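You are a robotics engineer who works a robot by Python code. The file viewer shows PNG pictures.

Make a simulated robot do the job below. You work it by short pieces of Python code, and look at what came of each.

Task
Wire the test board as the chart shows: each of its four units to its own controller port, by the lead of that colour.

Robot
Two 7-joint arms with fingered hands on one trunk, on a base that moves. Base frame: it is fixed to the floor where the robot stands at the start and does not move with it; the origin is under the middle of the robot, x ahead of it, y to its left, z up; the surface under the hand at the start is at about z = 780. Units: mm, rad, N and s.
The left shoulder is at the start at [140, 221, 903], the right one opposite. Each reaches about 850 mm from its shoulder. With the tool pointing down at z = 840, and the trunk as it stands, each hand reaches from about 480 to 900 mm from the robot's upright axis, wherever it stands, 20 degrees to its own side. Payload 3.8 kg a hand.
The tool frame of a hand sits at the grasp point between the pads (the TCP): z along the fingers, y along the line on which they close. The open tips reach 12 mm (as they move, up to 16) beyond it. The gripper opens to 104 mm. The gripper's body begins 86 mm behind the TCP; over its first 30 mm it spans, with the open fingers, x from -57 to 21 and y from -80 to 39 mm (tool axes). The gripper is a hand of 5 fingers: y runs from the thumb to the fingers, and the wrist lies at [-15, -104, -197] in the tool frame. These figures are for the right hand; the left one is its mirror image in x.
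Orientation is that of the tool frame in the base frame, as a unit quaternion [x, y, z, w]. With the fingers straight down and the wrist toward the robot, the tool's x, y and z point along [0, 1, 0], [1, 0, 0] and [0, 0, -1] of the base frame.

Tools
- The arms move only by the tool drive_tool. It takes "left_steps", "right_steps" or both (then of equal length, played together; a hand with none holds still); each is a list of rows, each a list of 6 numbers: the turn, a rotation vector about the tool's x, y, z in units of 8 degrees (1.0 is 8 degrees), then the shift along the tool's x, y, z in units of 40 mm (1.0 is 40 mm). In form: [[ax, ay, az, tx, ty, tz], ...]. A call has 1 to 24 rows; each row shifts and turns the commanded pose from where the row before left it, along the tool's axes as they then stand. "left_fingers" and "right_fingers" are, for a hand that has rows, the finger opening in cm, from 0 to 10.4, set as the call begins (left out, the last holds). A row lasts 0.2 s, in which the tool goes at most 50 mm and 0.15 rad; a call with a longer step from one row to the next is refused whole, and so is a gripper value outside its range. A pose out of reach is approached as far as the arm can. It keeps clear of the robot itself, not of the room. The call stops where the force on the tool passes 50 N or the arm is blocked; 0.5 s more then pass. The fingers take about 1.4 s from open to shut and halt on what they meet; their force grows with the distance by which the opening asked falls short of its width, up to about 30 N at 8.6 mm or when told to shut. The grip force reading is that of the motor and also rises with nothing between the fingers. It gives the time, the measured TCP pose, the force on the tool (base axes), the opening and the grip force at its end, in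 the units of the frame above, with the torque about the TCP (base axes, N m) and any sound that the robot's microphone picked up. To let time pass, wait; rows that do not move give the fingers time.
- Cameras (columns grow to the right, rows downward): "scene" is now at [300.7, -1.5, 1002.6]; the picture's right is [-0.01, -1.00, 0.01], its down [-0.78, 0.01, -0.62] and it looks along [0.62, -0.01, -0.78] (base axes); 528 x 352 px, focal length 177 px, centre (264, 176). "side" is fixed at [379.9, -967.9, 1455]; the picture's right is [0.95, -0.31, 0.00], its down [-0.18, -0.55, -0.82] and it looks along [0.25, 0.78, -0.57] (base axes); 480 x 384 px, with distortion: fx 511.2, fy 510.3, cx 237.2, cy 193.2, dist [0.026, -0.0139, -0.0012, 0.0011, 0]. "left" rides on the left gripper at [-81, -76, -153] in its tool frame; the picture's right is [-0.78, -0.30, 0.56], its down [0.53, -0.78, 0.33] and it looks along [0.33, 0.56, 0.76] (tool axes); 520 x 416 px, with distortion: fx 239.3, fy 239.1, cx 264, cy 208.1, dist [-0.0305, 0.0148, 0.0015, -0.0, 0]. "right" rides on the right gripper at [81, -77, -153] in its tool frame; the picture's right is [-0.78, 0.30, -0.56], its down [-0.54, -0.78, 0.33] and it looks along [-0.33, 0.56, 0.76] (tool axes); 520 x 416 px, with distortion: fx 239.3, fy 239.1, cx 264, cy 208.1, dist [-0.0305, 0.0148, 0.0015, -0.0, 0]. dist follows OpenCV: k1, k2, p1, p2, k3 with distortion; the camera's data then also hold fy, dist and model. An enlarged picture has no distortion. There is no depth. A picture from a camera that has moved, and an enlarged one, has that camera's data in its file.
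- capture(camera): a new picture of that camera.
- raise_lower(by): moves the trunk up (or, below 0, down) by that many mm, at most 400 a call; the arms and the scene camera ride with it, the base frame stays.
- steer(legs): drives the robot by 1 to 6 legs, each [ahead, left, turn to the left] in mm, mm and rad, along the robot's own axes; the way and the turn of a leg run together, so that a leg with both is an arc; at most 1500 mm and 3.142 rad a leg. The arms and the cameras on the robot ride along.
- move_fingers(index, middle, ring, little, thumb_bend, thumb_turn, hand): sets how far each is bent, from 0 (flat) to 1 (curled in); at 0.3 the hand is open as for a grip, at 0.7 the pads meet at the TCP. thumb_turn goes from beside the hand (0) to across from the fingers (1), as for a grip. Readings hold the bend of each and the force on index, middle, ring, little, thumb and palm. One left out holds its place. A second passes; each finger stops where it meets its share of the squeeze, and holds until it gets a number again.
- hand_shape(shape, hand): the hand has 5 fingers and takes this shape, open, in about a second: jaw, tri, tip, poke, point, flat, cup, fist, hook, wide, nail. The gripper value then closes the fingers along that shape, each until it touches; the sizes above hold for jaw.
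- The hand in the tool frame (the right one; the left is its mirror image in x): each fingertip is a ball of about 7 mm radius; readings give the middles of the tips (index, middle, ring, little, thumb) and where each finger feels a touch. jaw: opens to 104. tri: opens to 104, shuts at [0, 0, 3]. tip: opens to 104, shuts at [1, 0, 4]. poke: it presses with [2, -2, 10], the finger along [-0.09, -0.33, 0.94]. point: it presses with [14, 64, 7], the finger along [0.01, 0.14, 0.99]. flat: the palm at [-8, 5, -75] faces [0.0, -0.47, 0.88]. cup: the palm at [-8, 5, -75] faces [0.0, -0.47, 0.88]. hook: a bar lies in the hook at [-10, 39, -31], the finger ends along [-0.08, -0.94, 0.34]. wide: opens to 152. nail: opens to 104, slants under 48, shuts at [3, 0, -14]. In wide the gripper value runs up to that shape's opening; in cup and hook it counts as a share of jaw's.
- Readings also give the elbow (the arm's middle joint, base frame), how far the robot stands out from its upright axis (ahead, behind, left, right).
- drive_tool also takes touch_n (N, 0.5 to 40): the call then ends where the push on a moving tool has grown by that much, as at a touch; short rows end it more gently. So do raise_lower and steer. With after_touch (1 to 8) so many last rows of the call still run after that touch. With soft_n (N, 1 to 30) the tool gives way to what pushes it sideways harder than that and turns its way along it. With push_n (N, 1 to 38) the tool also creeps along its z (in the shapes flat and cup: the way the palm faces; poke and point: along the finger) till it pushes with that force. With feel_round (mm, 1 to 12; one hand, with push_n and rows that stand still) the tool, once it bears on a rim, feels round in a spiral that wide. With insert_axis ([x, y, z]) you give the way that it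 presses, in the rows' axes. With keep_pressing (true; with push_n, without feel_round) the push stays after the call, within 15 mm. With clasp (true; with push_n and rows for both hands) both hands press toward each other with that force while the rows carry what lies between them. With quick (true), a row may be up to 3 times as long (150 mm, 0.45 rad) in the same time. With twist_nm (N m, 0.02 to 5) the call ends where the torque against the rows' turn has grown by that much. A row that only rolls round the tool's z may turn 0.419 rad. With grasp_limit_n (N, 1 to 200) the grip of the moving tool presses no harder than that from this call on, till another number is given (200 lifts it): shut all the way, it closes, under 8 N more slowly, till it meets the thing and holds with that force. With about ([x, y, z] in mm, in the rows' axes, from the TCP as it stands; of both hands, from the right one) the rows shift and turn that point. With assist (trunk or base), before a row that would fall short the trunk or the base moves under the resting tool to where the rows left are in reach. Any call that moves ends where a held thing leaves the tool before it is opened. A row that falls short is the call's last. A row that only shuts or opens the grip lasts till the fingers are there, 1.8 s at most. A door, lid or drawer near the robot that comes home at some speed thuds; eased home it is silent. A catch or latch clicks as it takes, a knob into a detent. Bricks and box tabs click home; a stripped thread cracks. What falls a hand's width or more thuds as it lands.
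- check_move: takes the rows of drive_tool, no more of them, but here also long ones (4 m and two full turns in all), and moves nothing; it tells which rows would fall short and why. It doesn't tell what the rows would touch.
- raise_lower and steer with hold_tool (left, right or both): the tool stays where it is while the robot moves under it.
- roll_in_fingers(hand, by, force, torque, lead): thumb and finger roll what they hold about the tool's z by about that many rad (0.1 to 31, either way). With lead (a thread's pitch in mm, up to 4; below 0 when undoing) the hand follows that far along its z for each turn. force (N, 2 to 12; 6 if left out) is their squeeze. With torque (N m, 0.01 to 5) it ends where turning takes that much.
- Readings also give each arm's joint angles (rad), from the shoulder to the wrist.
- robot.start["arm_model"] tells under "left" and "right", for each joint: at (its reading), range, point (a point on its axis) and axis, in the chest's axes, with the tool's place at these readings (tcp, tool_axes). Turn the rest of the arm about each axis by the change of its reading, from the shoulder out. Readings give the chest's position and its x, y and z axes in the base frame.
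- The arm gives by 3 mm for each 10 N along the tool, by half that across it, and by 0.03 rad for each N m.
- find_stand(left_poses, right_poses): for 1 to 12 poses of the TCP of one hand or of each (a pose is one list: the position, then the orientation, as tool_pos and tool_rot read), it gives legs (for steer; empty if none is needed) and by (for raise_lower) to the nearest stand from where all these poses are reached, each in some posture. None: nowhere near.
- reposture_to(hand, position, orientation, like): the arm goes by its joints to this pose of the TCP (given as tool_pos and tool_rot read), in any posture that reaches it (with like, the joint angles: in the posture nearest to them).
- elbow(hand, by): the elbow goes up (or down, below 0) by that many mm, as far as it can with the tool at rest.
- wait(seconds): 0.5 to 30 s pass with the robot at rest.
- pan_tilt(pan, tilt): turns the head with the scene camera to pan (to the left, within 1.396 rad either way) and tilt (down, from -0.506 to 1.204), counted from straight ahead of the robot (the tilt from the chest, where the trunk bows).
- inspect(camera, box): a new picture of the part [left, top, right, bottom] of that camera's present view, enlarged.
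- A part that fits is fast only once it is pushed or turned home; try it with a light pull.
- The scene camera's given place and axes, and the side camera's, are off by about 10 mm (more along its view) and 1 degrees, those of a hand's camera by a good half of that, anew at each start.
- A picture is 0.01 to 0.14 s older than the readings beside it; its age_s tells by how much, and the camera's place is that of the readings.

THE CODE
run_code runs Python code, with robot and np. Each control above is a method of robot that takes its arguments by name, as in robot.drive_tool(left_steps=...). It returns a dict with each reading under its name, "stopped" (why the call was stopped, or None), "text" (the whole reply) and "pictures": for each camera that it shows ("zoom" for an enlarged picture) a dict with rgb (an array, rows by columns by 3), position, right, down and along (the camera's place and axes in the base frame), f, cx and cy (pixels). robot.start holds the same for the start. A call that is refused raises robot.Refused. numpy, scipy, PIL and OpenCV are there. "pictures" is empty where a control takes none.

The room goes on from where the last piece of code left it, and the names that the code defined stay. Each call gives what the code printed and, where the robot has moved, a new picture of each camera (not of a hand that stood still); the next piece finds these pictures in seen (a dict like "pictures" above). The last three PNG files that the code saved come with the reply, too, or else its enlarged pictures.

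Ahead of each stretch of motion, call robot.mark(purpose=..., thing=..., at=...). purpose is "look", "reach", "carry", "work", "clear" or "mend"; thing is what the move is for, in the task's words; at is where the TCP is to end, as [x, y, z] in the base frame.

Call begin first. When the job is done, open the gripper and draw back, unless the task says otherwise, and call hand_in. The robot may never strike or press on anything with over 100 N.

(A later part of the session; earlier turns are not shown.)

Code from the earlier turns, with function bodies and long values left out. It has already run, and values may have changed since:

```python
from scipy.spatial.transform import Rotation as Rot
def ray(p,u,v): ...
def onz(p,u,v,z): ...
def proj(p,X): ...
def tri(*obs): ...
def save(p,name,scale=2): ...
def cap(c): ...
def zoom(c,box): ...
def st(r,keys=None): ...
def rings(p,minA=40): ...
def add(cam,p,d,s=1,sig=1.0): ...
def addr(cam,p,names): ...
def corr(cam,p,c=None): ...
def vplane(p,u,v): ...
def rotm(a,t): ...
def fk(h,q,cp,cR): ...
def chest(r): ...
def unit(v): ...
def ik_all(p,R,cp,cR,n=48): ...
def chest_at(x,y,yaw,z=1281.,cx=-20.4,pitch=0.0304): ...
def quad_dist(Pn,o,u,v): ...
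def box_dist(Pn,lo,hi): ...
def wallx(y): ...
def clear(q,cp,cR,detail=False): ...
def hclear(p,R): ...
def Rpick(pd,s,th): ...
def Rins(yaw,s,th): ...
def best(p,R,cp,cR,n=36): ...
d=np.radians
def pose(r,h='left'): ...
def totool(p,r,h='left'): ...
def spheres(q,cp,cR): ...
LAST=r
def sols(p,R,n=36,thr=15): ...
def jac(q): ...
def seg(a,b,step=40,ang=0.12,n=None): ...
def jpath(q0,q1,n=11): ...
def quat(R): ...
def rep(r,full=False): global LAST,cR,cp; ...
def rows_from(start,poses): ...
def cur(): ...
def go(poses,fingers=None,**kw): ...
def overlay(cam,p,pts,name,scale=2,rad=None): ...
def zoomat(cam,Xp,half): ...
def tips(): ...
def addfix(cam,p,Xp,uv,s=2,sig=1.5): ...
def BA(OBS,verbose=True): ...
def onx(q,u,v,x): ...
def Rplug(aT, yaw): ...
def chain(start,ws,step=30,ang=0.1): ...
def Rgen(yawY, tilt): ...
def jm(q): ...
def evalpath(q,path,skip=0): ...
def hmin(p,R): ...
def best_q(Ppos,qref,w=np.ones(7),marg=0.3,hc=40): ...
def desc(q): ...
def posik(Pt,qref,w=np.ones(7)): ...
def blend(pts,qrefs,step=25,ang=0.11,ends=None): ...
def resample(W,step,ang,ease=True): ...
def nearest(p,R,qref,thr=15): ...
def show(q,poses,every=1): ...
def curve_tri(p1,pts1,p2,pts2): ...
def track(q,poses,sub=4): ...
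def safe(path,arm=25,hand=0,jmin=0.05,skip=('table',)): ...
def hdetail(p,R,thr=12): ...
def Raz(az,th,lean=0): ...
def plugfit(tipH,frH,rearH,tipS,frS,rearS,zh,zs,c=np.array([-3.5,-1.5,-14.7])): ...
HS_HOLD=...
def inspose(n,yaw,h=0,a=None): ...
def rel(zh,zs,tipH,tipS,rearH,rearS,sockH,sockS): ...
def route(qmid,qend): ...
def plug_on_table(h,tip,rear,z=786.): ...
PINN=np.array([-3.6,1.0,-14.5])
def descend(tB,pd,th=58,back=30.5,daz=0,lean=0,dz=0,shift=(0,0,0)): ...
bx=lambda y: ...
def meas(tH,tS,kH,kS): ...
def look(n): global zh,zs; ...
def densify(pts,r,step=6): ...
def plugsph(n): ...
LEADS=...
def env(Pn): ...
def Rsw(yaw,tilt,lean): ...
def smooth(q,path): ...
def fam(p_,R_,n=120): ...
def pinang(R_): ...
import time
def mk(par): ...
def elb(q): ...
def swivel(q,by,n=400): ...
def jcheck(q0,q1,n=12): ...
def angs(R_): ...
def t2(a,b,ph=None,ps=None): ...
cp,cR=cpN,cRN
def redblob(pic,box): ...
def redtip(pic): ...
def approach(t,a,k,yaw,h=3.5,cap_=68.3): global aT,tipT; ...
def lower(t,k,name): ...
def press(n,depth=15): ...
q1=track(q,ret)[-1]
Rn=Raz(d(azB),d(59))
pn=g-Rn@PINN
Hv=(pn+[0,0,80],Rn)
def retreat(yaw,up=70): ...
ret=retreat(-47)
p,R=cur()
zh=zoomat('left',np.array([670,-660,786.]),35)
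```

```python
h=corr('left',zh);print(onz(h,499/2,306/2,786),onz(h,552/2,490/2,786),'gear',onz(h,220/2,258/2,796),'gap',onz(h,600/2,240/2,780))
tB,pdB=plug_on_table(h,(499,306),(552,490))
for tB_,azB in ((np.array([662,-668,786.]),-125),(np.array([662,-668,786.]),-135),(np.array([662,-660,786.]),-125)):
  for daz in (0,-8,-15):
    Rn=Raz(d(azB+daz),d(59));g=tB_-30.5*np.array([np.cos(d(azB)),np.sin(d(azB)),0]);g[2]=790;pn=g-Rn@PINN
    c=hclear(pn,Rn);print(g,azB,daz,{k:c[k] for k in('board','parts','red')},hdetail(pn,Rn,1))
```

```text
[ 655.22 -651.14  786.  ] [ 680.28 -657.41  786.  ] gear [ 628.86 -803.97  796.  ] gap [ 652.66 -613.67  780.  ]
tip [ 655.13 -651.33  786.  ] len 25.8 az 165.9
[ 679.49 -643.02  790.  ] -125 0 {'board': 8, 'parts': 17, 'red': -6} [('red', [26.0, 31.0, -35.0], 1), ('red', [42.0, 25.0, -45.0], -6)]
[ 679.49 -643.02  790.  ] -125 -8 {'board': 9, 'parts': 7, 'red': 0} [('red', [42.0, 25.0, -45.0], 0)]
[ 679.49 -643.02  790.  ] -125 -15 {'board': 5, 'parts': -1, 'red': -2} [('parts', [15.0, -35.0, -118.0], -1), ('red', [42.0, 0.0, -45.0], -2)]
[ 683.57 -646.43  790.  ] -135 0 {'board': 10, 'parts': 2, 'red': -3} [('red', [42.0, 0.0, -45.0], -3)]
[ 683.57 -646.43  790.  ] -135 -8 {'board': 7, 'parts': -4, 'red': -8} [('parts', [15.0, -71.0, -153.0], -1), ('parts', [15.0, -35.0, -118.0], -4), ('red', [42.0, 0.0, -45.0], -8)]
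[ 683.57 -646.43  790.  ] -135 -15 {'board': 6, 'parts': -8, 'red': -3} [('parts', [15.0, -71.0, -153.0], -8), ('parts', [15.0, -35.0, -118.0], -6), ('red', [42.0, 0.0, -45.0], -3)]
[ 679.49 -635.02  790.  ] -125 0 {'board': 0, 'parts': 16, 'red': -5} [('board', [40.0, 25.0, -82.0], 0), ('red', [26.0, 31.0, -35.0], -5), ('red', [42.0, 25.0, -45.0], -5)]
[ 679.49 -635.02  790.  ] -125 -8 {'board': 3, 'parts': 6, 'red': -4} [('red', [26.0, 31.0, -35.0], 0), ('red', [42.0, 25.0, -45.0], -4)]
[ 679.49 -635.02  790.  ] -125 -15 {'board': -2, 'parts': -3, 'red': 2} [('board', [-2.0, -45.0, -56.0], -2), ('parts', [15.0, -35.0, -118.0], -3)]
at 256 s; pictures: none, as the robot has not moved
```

```python
p,R=cur();q=np.array(LAST['left_joint angles'])
Rn=Raz(d(-140),d(59));pn=np.array([678,-645,790.])-Rn@PINN;Hv=(pn+[0,0,100],Rn)
qH=track(posik(Hv[0],np.array([0.6,1.6,-1.7,1.4,2.0,0.35,0.6])),[Hv],10)[-1];print(qH)
path=blend([p,[748,-410,965],[735,-530,975],[700,-620,935],Hv[0]],[q,None,0.4*q+0.6*qH,None,qH],step=36,ang=0.135,ends=(R,Rn))
qs=show(q,path,1)
```

```text
[ 0.79  1.56 -1.53  1.4   0.17  0.06  2.28]
0 [ 719. -356.  911.] [-0.09  1.78 -1.72  1.69  1.61  1.53 -1.15] el [ 622. -238. 1313.] chart 48 hand red 40 pin 171 -86 err 0.0
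1 [ 728. -365.  926.] [-0.09  1.84 -1.7   1.67  1.54  1.51 -0.98] el [ 620. -241. 1330.] chart 69 hand yellow 45 pin 169 -80 err 0.0
2 [ 738. -378.  943.] [-0.1   1.9  -1.66  1.64  1.47  1.47 -0.76] el [ 616. -245. 1348.] chart 98 hand yellow 53 pin 167 -73 err 0.0
3 [ 745. -392.  956.] [-0.11  1.95 -1.62  1.61  1.42  1.43 -0.55] el [ 612. -248. 1361.] wall 120 hand yellow 71 pin 166 -65 err 0.0
4 [ 748. -406.  964.] [-0.12  1.98 -1.56  1.58  1.38  1.38 -0.35] el [ 609. -252. 1370.] wall 108 hand wall 76 pin 165 -57 err 0.0
5 [ 748. -422.  967.] [-0.14  2.   -1.5   1.56  1.34  1.33 -0.16] el [ 607. -256. 1374.] wall 100 hand wall 67 pin 166 -50 err 0.0
6 [ 747. -442.  970.] [-0.15  2.01 -1.44  1.54  1.31  1.27  0.02] el [ 606. -260. 1377.] wall 94 hand wall 59 pin 167 -43 err 0.0
7 [ 745. -463.  972.] [-0.17  2.02 -1.36  1.52  1.29  1.21  0.2 ] el [ 605. -264. 1378.] wall 90 hand wall 55 pin 169 -36 err 0.0
8 [ 742. -486.  974.] [-0.19  2.02 -1.28  1.5   1.27  1.14  0.37] el [ 604. -268. 1378.] wall 88 hand wall 52 pin 172 -29 err 0.0
9 [ 739. -508.  975.] [-0.21  2.02 -1.2   1.48  1.26  1.07  0.54] el [ 604. -273. 1378.] wall 88 hand wall 52 pin 175 -23 err 0.0
10 [ 735. -530.  975.] [-0.24  2.02 -1.12  1.47  1.25  0.99  0.69] el [ 603. -277. 1376.] wall 89 hand wall 53 pin 179 -17 err 0.0
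11 [ 730. -551.  972.] [-0.27  2.01 -1.04  1.46  1.24  0.91  0.84] el [ 603. -282. 1373.] wall 93 hand wall 57 pin -176 -12 err 0.0
12 [ 723. -572.  966.] [-0.31  1.99 -0.94  1.45  1.23  0.81  0.98] el [ 605. -287. 1367.] wall 98 hand wall 64 pin -172 -7 err 0.0
13 [ 714. -593.  955.] [-0.36  1.96 -0.83  1.43  1.22  0.7   1.11] el [ 606. -291. 1358.] wall 106 hand wall 74 pin -167 -2 err 0.0
14 [ 705. -611.  943.] [-0.41  1.93 -0.71  1.43  1.21  0.59  1.22] el [ 608. -294. 1347.] wall 116 hand wall 85 pin -161 1 err 0.0
15 [ 696. -625.  929.] [-0.47  1.89 -0.6   1.42  1.21  0.48  1.32] el [ 610. -296. 1335.] wall 127 hand parts 86 pin -156 4 err 0.0
16 [ 687. -637.  909.] [-0.56  1.83 -0.44  1.41  1.2   0.34  1.39] el [ 613. -295. 1317.] chart 130 hand parts 70 pin -149 7 err 0.0
17 [ 679. -644.  889.] [-0.68  1.74 -0.24  1.4   1.17  0.21  1.43] el [ 617. -288. 1295.] chart 115 hand parts 58 pin -144 8 err 0.0
18 [ 674. -647.  876.] [-0.86  1.68 -0.01  1.4   1.15  0.13  1.44] el [ 619. -283. 1278.] chart 105 hand parts 53 pin -141 9 err 0.0
at 256 s; pictures: none, as the robot has not moved
```

```python
part=resample([(p,R)]+path[:13],36,0.135);safe(part,hand=25)
robot.mark(purpose='reach',thing='red lead, second plug',at=[float(v) for v in pn])
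r=go(part)
zh=zoomat('left',np.array([680,-640,786.]),60);save(zh,'/tmp/a.png');save(zoom('side',[340,290,440,384]),'/tmp/c.png')
```

```text
check: rows 14 arm 48 hand 40 jm 0.54 err 0.0 q_end [-0.31  1.99 -0.94  1.45  1.23  0.81  0.98]
t 259.4 stop None | p [ 724.9 -574.2  964.8] F [-0.3, 0.5, 0.3] w 24.4 g 0.0 ff [0.0, 0.0, 0.1, 0.1, 0.0, 0.0]
   q [-0.26  1.97 -0.95  1.44  1.2   0.78  0.99] el [606.6, -283.2, 1361.9] wall 98 hand wall 64 chest [ 111.9 -175.2 1281.8]
    {"left joints allow a turn about the tool's z of": [0.698, -3.316]}
at 259 s; pictures: scene, left, side, a.png, c.png
```

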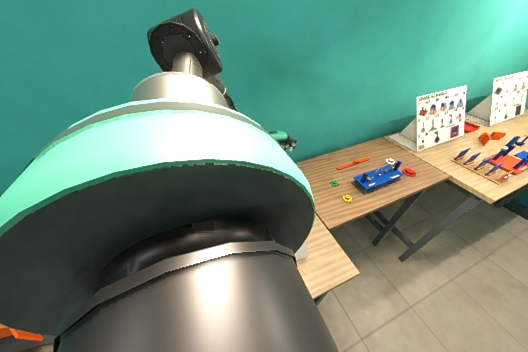

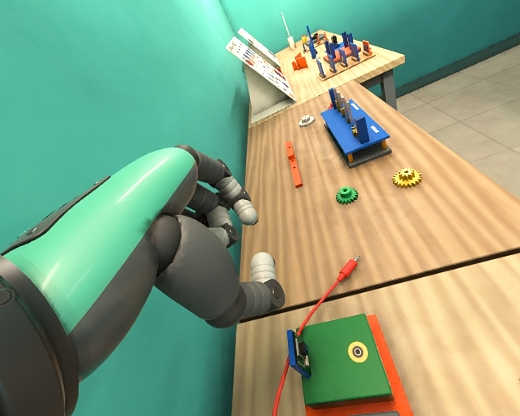

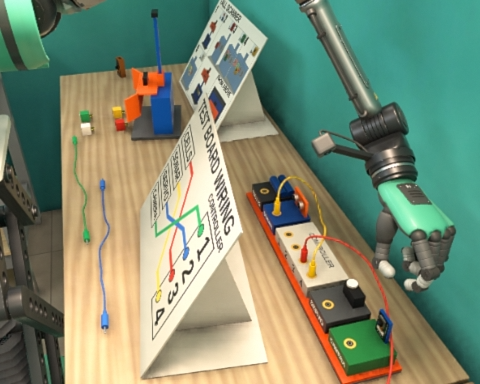

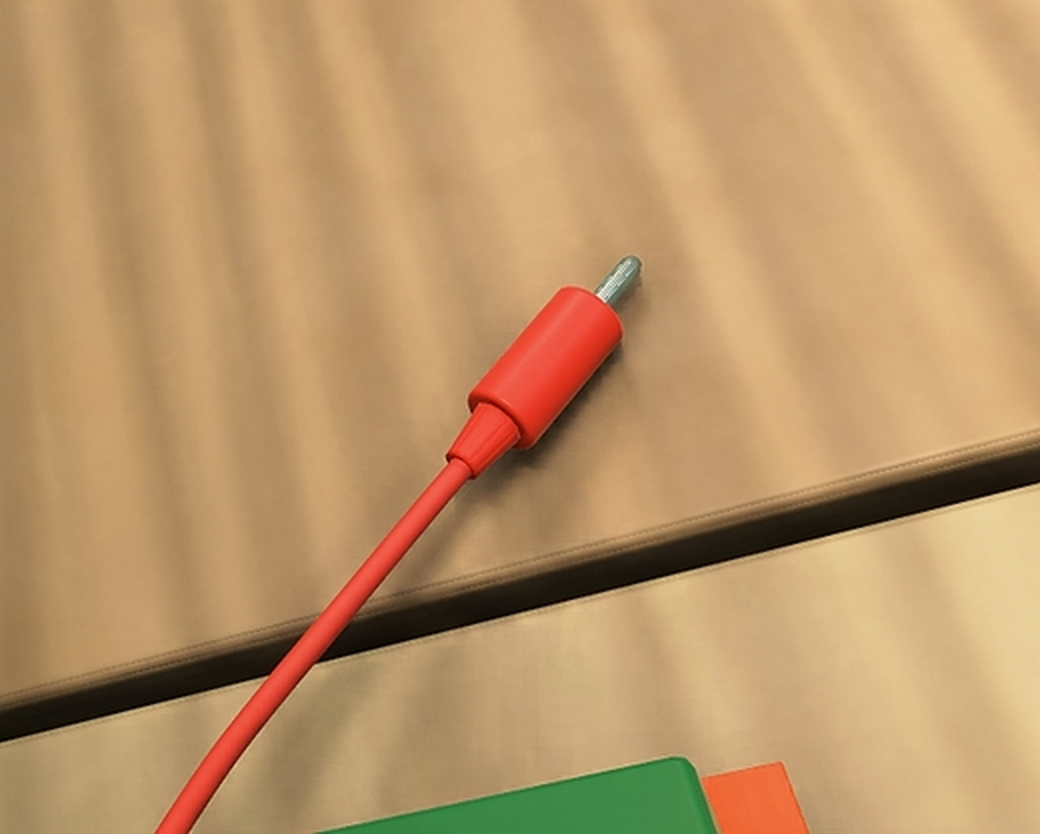

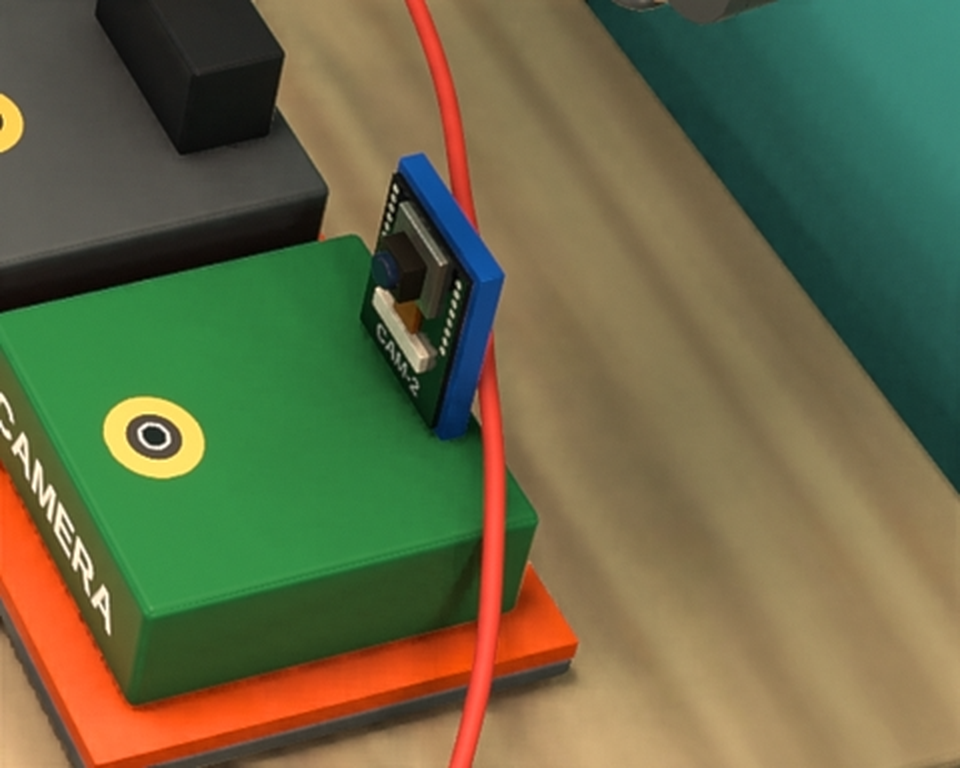

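```python
h=corr('left',zh);tB,pdB=plug_on_table(h,(636,259),(461,465))
print('corner',onz(h,690/2,759/2,820),onz(h,782/2,764/2,793))
full=cap('left');hf=corr('left',full)
s=corr('side',zoom('side',[340,290,440,384]))
curve_tri(hf,[(640,604),(610,636),(590,680),(570,740),(555,800)],s,[(462,765),(482,680),(493,550),(492,430),(480,280),(455,150),(418,5)])
azB=np.degrees(np.arctan2(pdB[1],pdB[0]));g=tB-30.5*pdB;g[2]=790;print(g)
for daz in (8,4,0,-5):
  for th in (59,64):
    Rn=Raz(d(azB+daz),d(th));pn=g-Rn@PINN
    c=hclear(pn,Rn);print(daz,th,{k:c[k] for k in('board','parts','red')},hdetail(pn,Rn,1))
```

```text
tip [ 653.27 -660.82  786.  ] len 45.7 az -145.3
corner [ 674.56 -568.11  820.  ] [ 664.11 -576.16  793.  ]
   [ 720.95 -604.27  801.39] [0.6, 0.6]
   [ 738.61 -580.85  820.04] [0.0, 0.0]
   [ 751.55 -556.7   829.42] [0.0, 0.0]
   [ 763.96 -529.61  836.33] [0.0, 0.0]
   [ 771.88 -506.44  842.43] [0.0, 0.0]
[ 678.33 -643.44  790.  ]
8 59 {'board': 7, 'parts': 3, 'red': 1} [('red', [42.0, 0.0, -45.0], 1)]
8 64 {'board': 11, 'parts': 11, 'red': 1} []
4 59 {'board': 5, 'parts': -1, 'red': -3} [('parts', [15.0, -35.0, -118.0], -1), ('red', [42.0, 0.0, -45.0], -3)]
4 64 {'board': 8, 'parts': 7, 'red': -2} [('red', [42.0, 0.0, -45.0], -2)]
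0 59 {'board': 4, 'parts': -3, 'red': -7} [('parts', [15.0, -71.0, -153.0], 0), ('parts', [15.0, -35.0, -118.0], -3), ('red', [42.0, 0.0, -45.0], -7)]
0 64 {'board': 6, 'parts': 5, 'red': -5} [('red', [42.0, 0.0, -45.0], -5)]
-5 59 {'board': 3, 'parts': -6, 'red': -7} [('parts', [15.0, -71.0, -153.0], -6), ('parts', [15.0, -35.0, -118.0], -5), ('red', [42.0, 0.0, -45.0], -7)]
-5 64 {'board': 5, 'parts': 2, 'red': -6} [('red', [42.0, 0.0, -45.0], -6)]
at 259 s; pictures: 409_zoom.png
```

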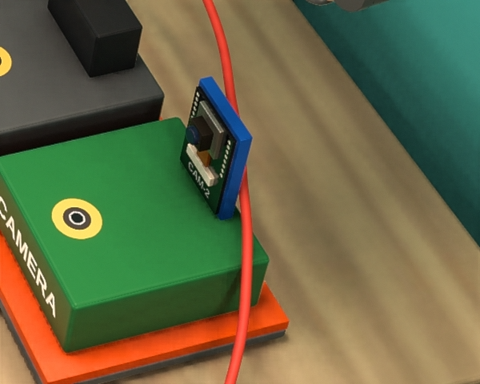

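```python
def plug_tilted(h,tip,rear,L=50.0):
    best_=None
    for ti in np.arange(0,20,0.5):
        s_=np.sin(d(ti));zt=max(782,786-13.5*s_);t=onz(h,tip[0]/2-.25,tip[1]/2-.25,zt);b=onz(h,rear[0]/2-.25,rear[1]/2-.25,zt+L*s_);e=abs(np.linalg.norm(t-b)-L)
        if best_ is None or e<best_[0]: best_=(e,ti,t,b)
    e,ti,t,b=best_;pd=unit((t-b)*[1,1,0]);print('tilt',ti,'err',round(e,1),'tip',t,'rear',b,'az',np.degrees(np.arctan2(pd[1],pd[0])).round(1));return t,pd,ti
tB,pdB,ti=plug_tilted(h,(636,259),(461,465))
LEADS['red']=np.r_[plugsph('p3'),densify([(705,-348,857),(708,-352,874),(725,-375,884),(760,-430,870),(772,-506,842),(764,-530,836),(751,-557,829),(738,-581,818),(721,-604,802)],2)]
azB=np.degrees(np.arctan2(pdB[1],pdB[0]));g=tB-30.5*pdB;g[2]=790
p,R=cur();q=np.array(LAST['left_joint angles'])
for daz,th in ((6,64),(10,64),(6,68)):
    Rn=Raz(d(azB+daz),d(th));pn=g-Rn@PINN;c=hclear(pn,Rn);print(daz,th,{k:c[k] for k in('board','parts','red')})
    for ln in (0,-10):
        Rv=Raz(d(azB+daz),d(th-4),d(ln))
        path=resample([(p,R)]+chain((p,R),[(pn+[8,8,105],Rv@Rot.from_rotvec(Rot.from_matrix(Rv.T@R).as_rotvec()*0.3).as_matrix()),(pn+[0,0,45],Rn)],step=8),26,0.1)
        dn=chain(path[-1],[(pn,Rn)],step=8);m,qs=smooth(q,path+dn);print('   ',ln,round(m,2),min(jm(x) for x in qs).round(2),qs[len(path)],qs[-1],int(min(clear(x,cp,cR) for x in qs)))
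```

```text
tilt 11.0 err 0.1 tip [ 653.1  -662.59  783.42] rear [ 690.4  -630.59  792.96] az -139.4
6 64 {'board': 14, 'parts': 16, 'red': 2}
    0 0.95 0.07 [ 1.15  1.44 -2.02  1.35  2.79  0.14 -0.23] [ 0.8   1.32 -1.71  1.19  2.36  0.15  0.19] 62
    -10 0.63 0.0 [ 1.07  1.44 -1.92  1.35  2.85  0.14 -0.3 ] [ 0.72  1.32 -1.61  1.19  2.42  0.13  0.1 ] 61
10 64 {'board': 14, 'parts': 21, 'red': 5}
    0 1.07 0.01 [ 1.48  1.41 -2.41  1.39  2.85  0.23 -0.16] [ 1.15  1.28 -2.18  1.22  2.51  0.25  0.24] 57
    -10 1.19 0.0 [ 1.5   1.4  -2.43  1.39  2.83  0.23 -0.14] [ 1.17  1.28 -2.2   1.22  2.5   0.25  0.25] 57
6 68 {'board': 17, 'parts': 22, 'red': 1}
    0 1.36 0.0 [-1.15  1.6   0.39  1.39  2.5  -0.   -0.05] [-1.15  1.4   0.71  1.61  2.85  0.19 -0.54] 78
    -10 1.02 0.0 [ 1.59  1.38 -2.53  1.37  2.86  0.19 -0.22] [ 1.21  1.28 -2.24  1.22  2.58  0.2   0.09] 60
at 259 s; pictures: none, as the robot has not moved
```

```python
def search_down(pn,Rn,azH,th,T=40,hmin=6,W0=None,seed=0):
    rng=np.random.default_rng(seed);p,R=cur();q=np.array(LAST['left_joint angles']);res=[];t0=time.time()
    while time.time()-t0<T:
        a1=(azH+rng.uniform(-35,20),th+rng.uniform(-25,15),rng.uniform(-25,15));z1=rng.uniform(80,125)
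        f=rng.uniform(0,0.6);a2=(azH+f*(a1[0]-azH),th+f*(a1[1]-th),f*a1[2])
        W1=(pn+[rng.uniform(-5,25),rng.uniform(-10,20),z1],Raz(*[d(v) for v in a1]));W2=(pn+[0,0,45],Raz(*[d(v) for v in a2]))
        path=resample([(p,R)]+chain((p,R),([W0] if W0 else [])+[W1,W2],step=10),26,0.1);dn=chain(W2,[(pn+[0,0,14],Rn),(pn,Rn)],step=9,ang=0.06)
        if min(min(v for k,v in hclear(*w).items() if k not in('table','red')) for w in path+dn)<hmin: continue
        m,qs=smooth(q,path+dn);ca=min(clear(x,cp,cR) for x in qs[::3])
        res.append(dict(m=round(m,2),j=round(min(jm(x) for x in qs),2),q6=round(np.abs(qs[:,5]).min(),2),arm=int(ca),n=len(path),a1=np.round(a1),f=round(f,2),q=qs[-1],path=path,dn=dn))
    res=[x for x in res if x['j']>0.15 and x['arm']>30];res.sort(key=lambda x:x['m']+0.01*x['n']-0.5*min(x['q6'],0.25))
    for x in res[:8]: print({k:v for k,v in x.items() if k not in('path','dn')})
    return res
azH=azB+5;Rn=Raz(d(azH),d(66));pn=g-Rn@PINN;print(hclear(pn,Rn))
res=search_down(pn,Rn,azH,66)
```

```text
{'chart': 106, 'gusset': 179, 'wall': 119, 'table': 2, 'board': 15, 'parts': 18, 'chart2': 637, 'scanner': 687, 'yellow': 98, 'red': 1}
{'m': np.float64(0.15), 'j': np.float64(0.6), 'q6': np.float64(0.03), 'arm': 44, 'n': 11, 'a1': array([-140.,   46.,   -9.]), 'f': 0.45, 'q': array([-0.03,  1.18, -0.51,  1.19,  0.84, -0.19,  1.24])}
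{'m': np.float64(0.18), 'j': np.float64(0.6), 'q6': np.float64(0.03), 'arm': 43, 'n': 10, 'a1': array([-158.,   59.,  -15.]), 'f': 0.11, 'q': array([-0.  ,  1.2 , -0.56,  1.19,  0.81, -0.18,  1.31])}
{'m': np.float64(0.15), 'j': np.float64(0.6), 'q6': np.float64(0.01), 'arm': 53, 'n': 13, 'a1': array([-138.,   43.,   -3.]), 'f': 0.26, 'q': array([ 0.12,  1.25, -0.77,  1.19,  0.61, -0.14,  1.6 ])}
{'m': np.float64(0.11), 'j': np.float64(0.6), 'q6': np.float64(0.02), 'arm': 48, 'n': 19, 'a1': array([-119.,   41.,   14.]), 'f': 0.14, 'q': array([ 0.04,  1.22, -0.64,  1.19,  0.74, -0.16,  1.41])}
{'m': np.float64(0.23), 'j': np.float64(0.6), 'q6': np.float64(0.02), 'arm': 46, 'n': 10, 'a1': array([-166.,   65.,  -19.]), 'f': 0.5, 'q': array([ 0.07,  1.23, -0.69,  1.19,  0.7 , -0.15,  1.48])}
{'m': np.float64(0.23), 'j': np.float64(0.6), 'q6': np.float64(0.04), 'arm': 54, 'n': 11, 'a1': array([-153.,   52.,  -13.]), 'f': 0.16, 'q': array([ 0.07,  1.23, -0.7 ,  1.19,  0.69, -0.15,  1.5 ])}
{'m': np.float64(0.19), 'j': np.float64(0.59), 'q6': np.float64(0.01), 'arm': 49, 'n': 14, 'a1': array([-129.,   75.,   11.]), 'f': 0.09, 'q': array([ 0.  ,  1.2 , -0.58,  1.19,  0.8 , -0.17,  1.33])}
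{'m': np.float64(0.2), 'j': np.float64(0.6), 'q6': np.float64(0.02), 'arm': 47, 'n': 14, 'a1': array([-130.,   42.,    5.]), 'f': 0.56, 'q': array([ 0.08,  1.23, -0.7 ,  1.19,  0.68, -0.15,  1.5 ])}
at 259 s; pictures: none, as the robot has not moved
```

```python
x=res[1];r=go(x['path'])
zh=zoom('left',[200,150,360,290]);save(zh,'/tmp/a.png')
```

```text
t 261.8 stop None | p [ 671.1 -642.2  820.6] F [0.7, 0.3, 1.1] w 24.4 g 0.0 ff [0.0, 0.0, 0.0, 0.0, 0.0, 0.0]
   q [-0.21  1.33 -0.39  1.35  0.75 -0.16  1.42] el [610.9, -246.3, 1195.6] chart 65 hand board 25 chest [ 112.1 -176.2 1284. ]
    {"left joints allow a turn about the tool's z of": [1.047, -2.094]}
at 262 s; pictures: scene, left, side, a.png
```

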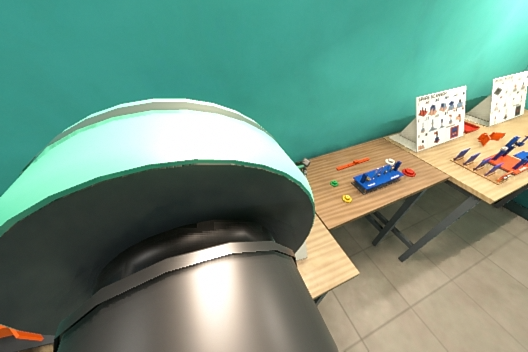

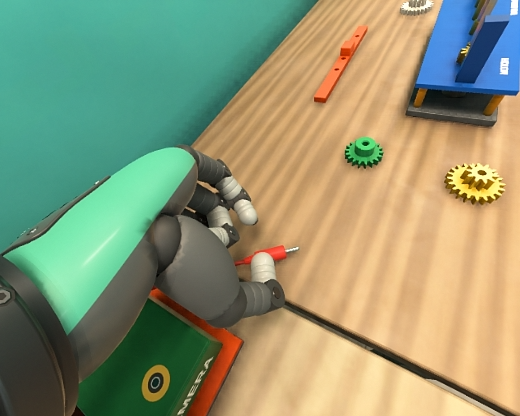

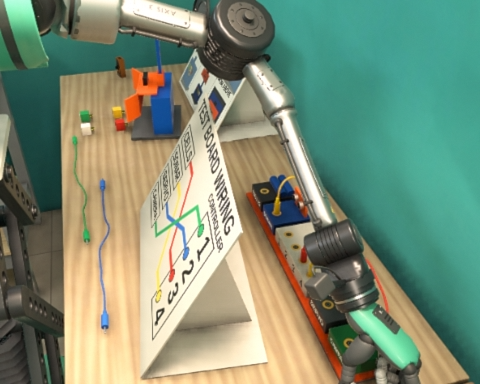

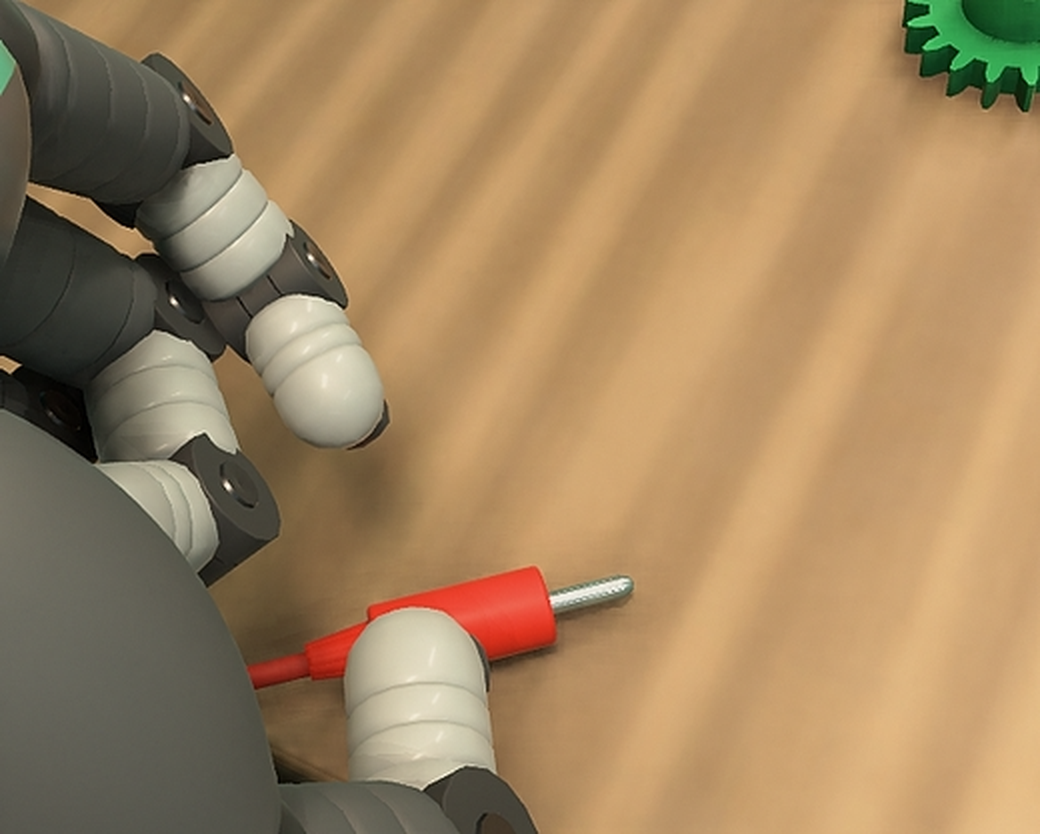

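```python
h2=corr('left',zh)
a1,e1=tri((h,636/2-.25,259/2-.25),(h2,634/2-.25,585/2-.25));a2,e2=tri((h,461/2-.25,465/2-.25),(h2,308/2-.25,662/2-.25));print(a1,e1,a2,e2,np.linalg.norm(a1-a2))
tB2,pdB2,ti=plug_tilted(h2,(634,585),(308,662));plug_on_table(h2,(634,585),(308,662))
for ti in (4,8,11):
    s_=np.sin(d(ti));zt=786-13.5*s_;t=onz(h2,634/2-.25,585/2-.25,zt);b=onz(h2,308/2-.25,662/2-.25,zt+50*s_);print(ti,t,b,np.linalg.norm(t-b).round(1),np.degrees(np.arctan2(*(t-b)[1::-1])).round(1),t+(b-t)*30.5/50)
```

```text
[ 653.02 -662.01  784.03] [0.2, 0.2] [ 690.46 -630.75  792.82] [0.1, 0.1] 49.56385780474793
tilt 13.5 err 0.0 tip [ 653.13 -662.32  782.85] rear [ 689.81 -630.41  794.52] az -139.0
tip [ 652.45 -661.11  786.  ] len 50.0 az -145.0
4 [ 652.65 -661.47  785.06] [ 692.36 -631.84  788.55] 49.7 -143.3 [ 676.87 -643.39  787.19]
8 [ 652.86 -661.83  784.12] [ 691.28 -631.23  791.08] 49.6 -141.5 [ 676.29 -643.17  788.37]
11 [ 653.01 -662.1   783.42] [ 690.47 -630.78  792.96] 49.8 -140.1 [ 675.86 -643.    789.24]
at 262 s; pictures: none, as the robot has not moved
```

```python
ax=unit(a1-a2);g=a1-30.7*ax;azB=np.degrees(np.arctan2(ax[1],ax[0]));print(g,azB)
Rn=Raz(d(azB+2),d(67));pn=np.r_[g[:2],793.3]-Rn@PINN;print(hclear(pn,Rn))
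p,R=cur();path=chain((p,R),[(pn+[0,0,14],Rn)],step=9,ang=0.06)+seg((pn+[0,0,14],Rn),(pn,Rn),step=3.5)
safe(path,hand=-5)
r=go(path,touch_n=3);print(tips(),LAST['left_touch'])
zh=zoom('left',[200,150,360,290]);save(zh,'/tmp/a.png')
```

```text
[ 676.21 -642.65  789.47] -140.14735879322114
{'chart': 104, 'gusset': 183, 'wall': 118, 'table': 5, 'board': 13, 'parts': 17, 'chart2': 638, 'scanner': 689, 'yellow': 100, 'red': -2}
check: rows 8 arm 55 hand -2 jm 1.14 err 0.0 q_end [ 0.12  1.25 -0.77  1.17  1.01 -0.11  1.15]
t 264.2 stop None | p [ 674.4 -645.2  779.7] F [0.0, -0.1, 0.0] w 24.4 g 0.2 ff [0.0, 0.0, 0.1, 0.0, 0.0, 0.1]
   q [ 0.1   1.24 -0.72  1.17  1.04 -0.13  1.1 ] el [599.9, -266.8, 1167.8] chart 51 hand red -1 chest [ 112.1 -176.1 1284. ]
    {"left joints allow a turn about the tool's z of": [0.0, -1.745]}
{'idx': array([ 689.1 , -658.76,  792.92]), 'mid': array([ 691.01, -625.13,  820.26]), 'ring': array([ 703.82, -609.91,  821.68]), 'lit': array([ 710.33, -599.98,  822.89]), 'thumb': array([ 663.05, -628.38,  794.15])} [[-2.0, 4.7, -10.2], None, None, None, [-4.0, -7.1, -8.8]]
at 264 s; pictures: scene, left, side, a.png
```

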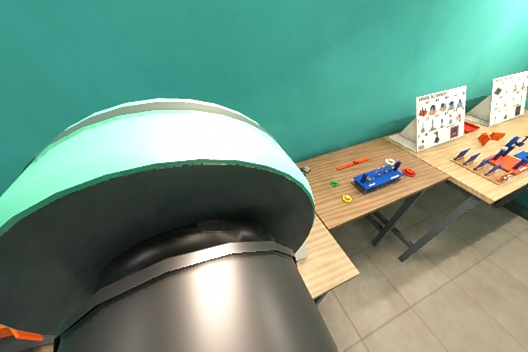

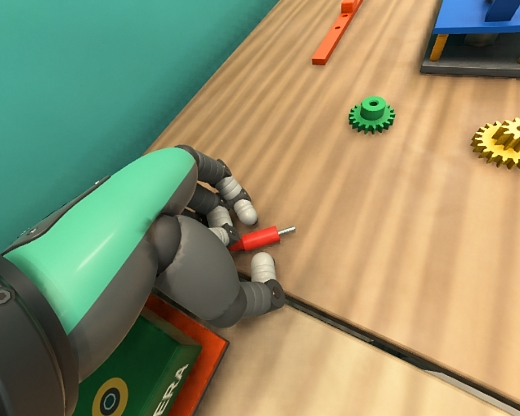

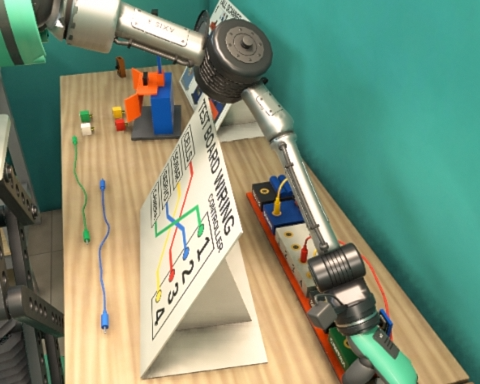

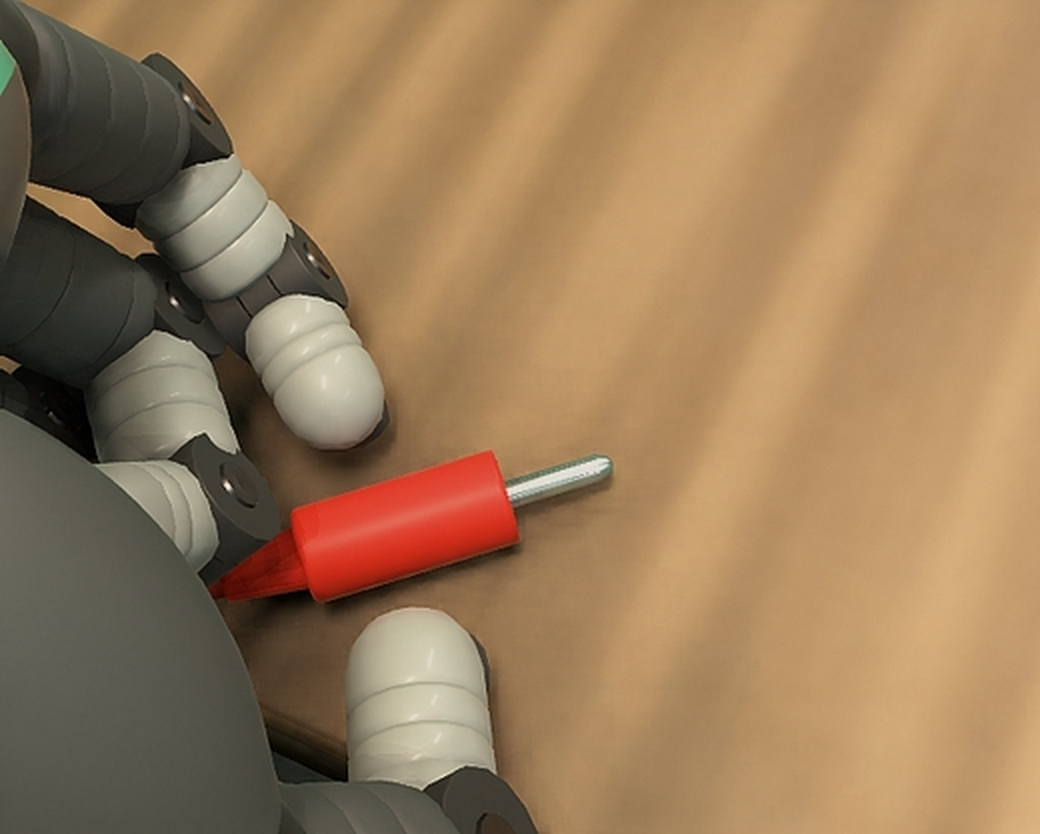

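```python
h3=corr('left',zh);print(proj(h3,a1)*2,proj(h3,a2)*2,proj(h3,a1-39.5*ax)*2)
p,R=cur();print('plug pinch in tool',R.T@(g-p),'aT',R.T@ax)
```

```text
[617.07 468.47] [221.8  571.36] [304.17 549.92]
plug pinch in tool [ -1.    -0.69 -10.19] aT [-0.84 -0.04  0.55]
at 264 s; pictures: none, as the robot has not moved
```

```python
p,R=cur()
r=go([(p+[0,0,-2.2],R)]*6,fingers=0,grasp_limit_n=8);print(LAST['left_touch'])
save(zoom('left',[200,150,360,290]),'/tmp/c.png')
HS=HS_HOLD
p,R=cur()
if LAST['left_gripper_width']>3.5 and LAST['left_finger_force']>2:
    robot.mark(purpose='carry',thing='red lead, second plug, to the CELLS socket',at=[722.,-130.,873.])
    r=go([(p+[0,0,8*k],R) for k in (1,2,3)])
zh=zoom('left',[200,150,360,290]);save(zh,'/tmp/a.png')
```

```text
t 265.9 stop None | p [ 674.5 -644.4  778.1] F [0.0, -0.4, -0.2] w 4.9 g 3.9 ff [5.2, 0.0, 0.0, 0.0, 5.2, 0.1]
   q [ 0.09  1.24 -0.72  1.17  1.03 -0.13  1.1 ] el [597.9, -269.0, 1170.6] chart 50 hand red -2 chest [ 112.1 -176.1 1284. ]
    {"left joints allow a turn about the tool's z of": [0.0, -1.745]}
[[-1.9, 3.5, -10.2], None, None, None, [-2.0, -8.0, -9.6]]
t 267.0 stop None | p [ 675.5 -644.9  801.7] F [-0.1, 0.9, 0.0] w 4.6 g 3.7 ff [3.9, 0.1, 0.1, 0.1, 3.3, 0.1]
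   q [ 0.02  1.3  -0.64  1.26  0.98 -0.16  1.19] el [604.6, -258.4, 1186.8] chart 64 hand red 14 chest [ 112.  -176.1 1284. ]
    {"left joints allow a turn about the tool's z of": [0.0, -1.92]}
at 267 s; pictures: scene, left, side, c.png, a.png
```

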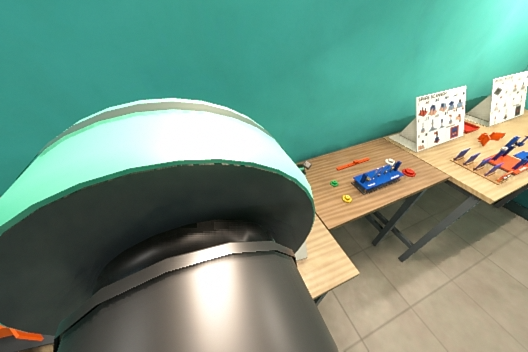

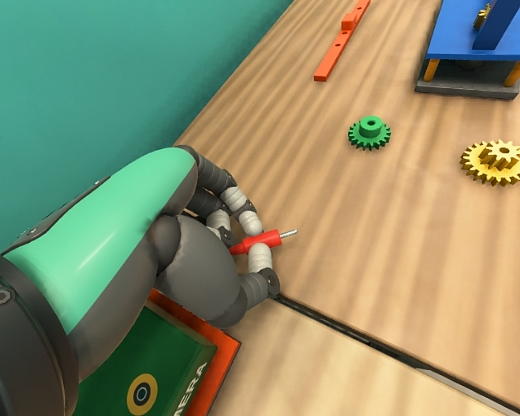

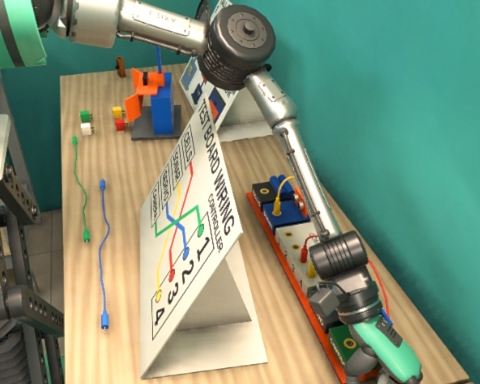

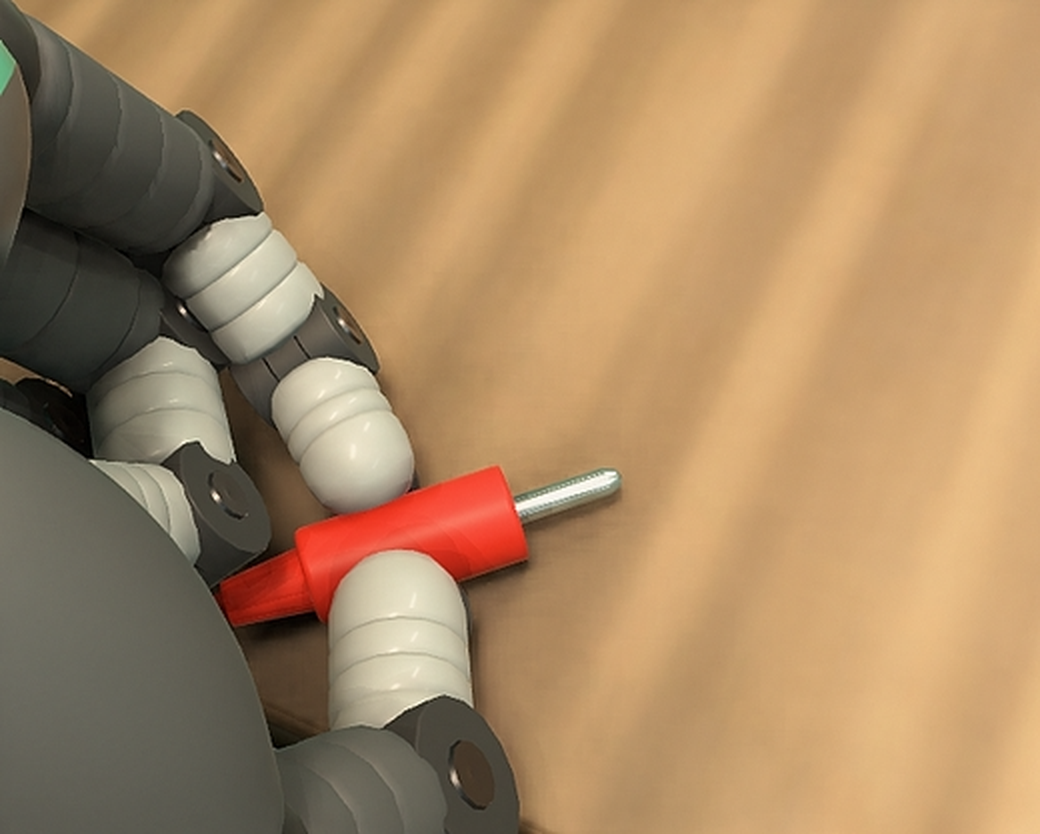

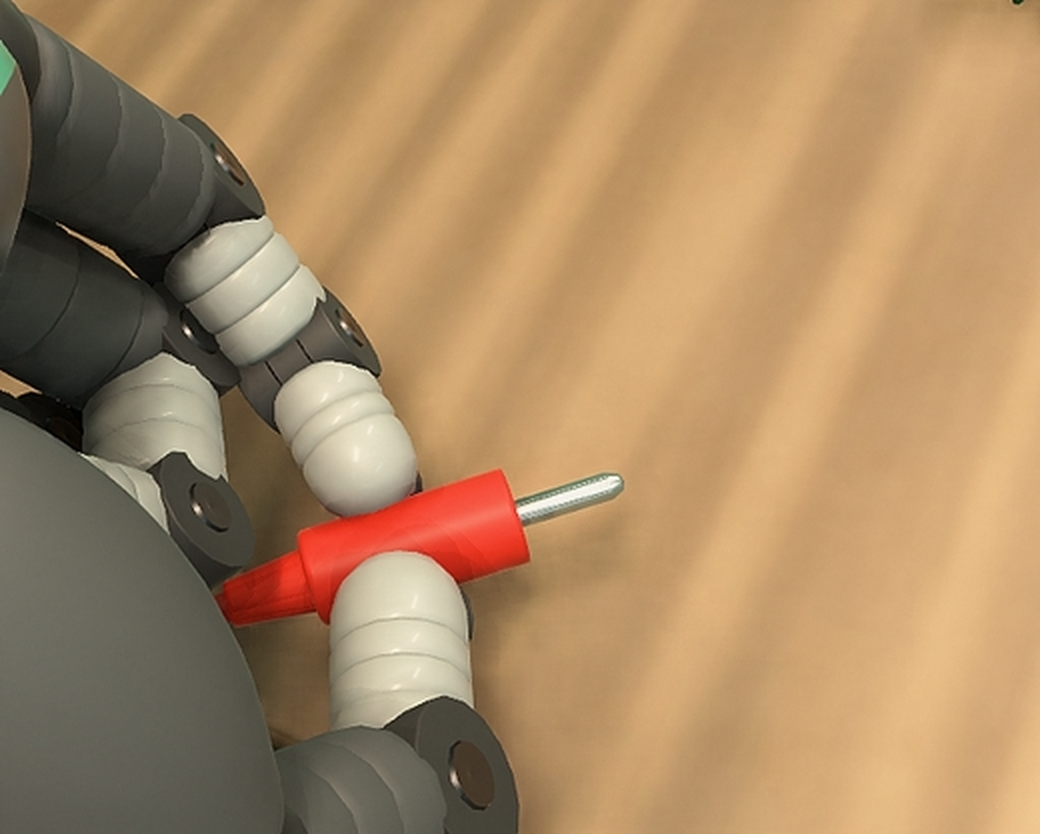

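```python
LEADS['red']=plugsph('p3');aT=unit(np.array([-0.87,-0.05,0.49]))
def search_up(PM,qM,T=30,hmin=10,seed=0,dxy=((5,35),(5,35))):
    rng=np.random.default_rng(seed);p,R=cur();q=np.array(LAST['left_joint angles']);res=[];t0=time.time()
    qM=posik(PM,np.array(qM));RM=fk('left',qM,cp,cR)[1];a0=angs(R)
    while time.time()-t0<T:
        a1=(a0[0]+rng.uniform(-35,5),a0[1]+rng.uniform(-20,15),a0[2]+rng.uniform(-25,12))
        W1=(p+[rng.uniform(*dxy[0]),rng.uniform(*dxy[1]),rng.uniform(60,100)],Raz(*[d(v) for v in a1]))
        P2=0.45*W1[0]+0.55*PM+[0,0,22];R2=W1[1]@Rot.from_rotvec(Rot.from_matrix(W1[1].T@RM).as_rotvec()*0.55).as_matrix()
        path=resample([(p,R)]+chain((p,R),[W1,(P2,R2),(PM,RM)],step=10),26,0.11)
        hc=min(min(v for k,v in hclear(*w).items() if k not in('table',)) for w in path[1:])
        if hc<hmin: continue
        m,qs=smooth(q,path);ca=min(clear(x,cp,cR) for x in qs[::3])
        res.append(dict(m=round(m,2),j=round(min(jm(x) for x in qs),2),arm=int(ca),hand=hc,n=len(path),a1=np.round(a1),q=qs[-1],path=path))
    n0=len(res);res=[x for x in res if x['j']>0.15 and x['arm']>30 and x['q'][5]>0 and x['q'][0]+x['q'][2]<-1.1];res.sort(key=lambda x:x['m']+0.01*x['n']);print(n0,len(res))
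    for x in res[:8]: print({k:v for k,v in x.items() if k!='path'})
    return res
res=search_up(np.array([745,-490,985.]),[-0.05,1.99,-1.38,1.45,1.18,1.24,0.14])
```

```text
236 33
{'m': np.float64(0.14), 'j': np.float64(0.6), 'arm': 64, 'hand': 26, 'n': 16, 'a1': array([-158.,   64.,  -17.]), 'q': array([-0.03,  1.97, -1.38,  1.45,  1.18,  1.22,  0.14])}
{'m': np.float64(0.16), 'j': np.float64(0.59), 'arm': 64, 'hand': 26, 'n': 16, 'a1': array([-160.,   64.,  -21.]), 'q': array([-0.14,  1.98, -1.32,  1.45,  1.23,  1.26,  0.12])}
{'m': np.float64(0.17), 'j': np.float64(0.56), 'arm': 64, 'hand': 28, 'n': 16, 'a1': array([-158.,   65.,  -16.]), 'q': array([-0.32,  2.  , -1.23,  1.45,  1.32,  1.32,  0.1 ])}
{'m': np.float64(0.15), 'j': np.float64(0.6), 'arm': 64, 'hand': 31, 'n': 19, 'a1': array([-143.,   50.,   -9.]), 'q': array([ 0.  ,  1.97, -1.39,  1.45,  1.16,  1.21,  0.15])}
{'m': np.float64(0.17), 'j': np.float64(0.6), 'arm': 64, 'hand': 26, 'n': 18, 'a1': array([-157.,   54.,  -22.]), 'q': array([ 0.02,  1.97, -1.4 ,  1.45,  1.16,  1.21,  0.15])}
{'m': np.float64(0.19), 'j': np.float64(0.61), 'arm': 64, 'hand': 23, 'n': 16, 'a1': array([-166.,   74.,  -15.]), 'q': array([ 0.15,  1.96, -1.47,  1.45,  1.09,  1.17,  0.17])}
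{'m': np.float64(0.16), 'j': np.float64(0.57), 'arm': 64, 'hand': 32, 'n': 20, 'a1': array([-134.,   56.,   -1.]), 'q': array([-0.18,  1.98, -1.3 ,  1.45,  1.25,  1.27,  0.12])}
{'m': np.float64(0.19), 'j': np.float64(0.61), 'arm': 64, 'hand': 29, 'n': 19, 'a1': array([-144.,   56.,   -7.]), 'q': array([ 0.2 ,  1.96, -1.5 ,  1.45,  1.06,  1.15,  0.18])}
at 267 s; pictures: none, as the robot has not moved
```

```python
r=go(res[0]['path'],fingers=0,grasp_limit_n=17)
save(zoom('left',[200,150,360,290]),'/tmp/a.png');save(cap('side'),'/tmp/b.png')
```

```text
t 270.5 stop None | p [ 744.8 -487.   983.6] F [-0.4, 0.1, 0.2] w 3.4 g 7.5 ff [8.2, 0.0, 0.0, 0.0, 7.2, 0.0]
   q [-0.03  1.96 -1.38  1.44  1.18  1.24  0.14] el [610.1, -249.8, 1366.3] wall 78 hand wall 42 chest [ 112.2 -175.9 1284. ]
    {"left joints allow a turn about the tool's z of": [2.967, -1.92]}
at 271 s; pictures: scene, left, side, a.png, b.png
```

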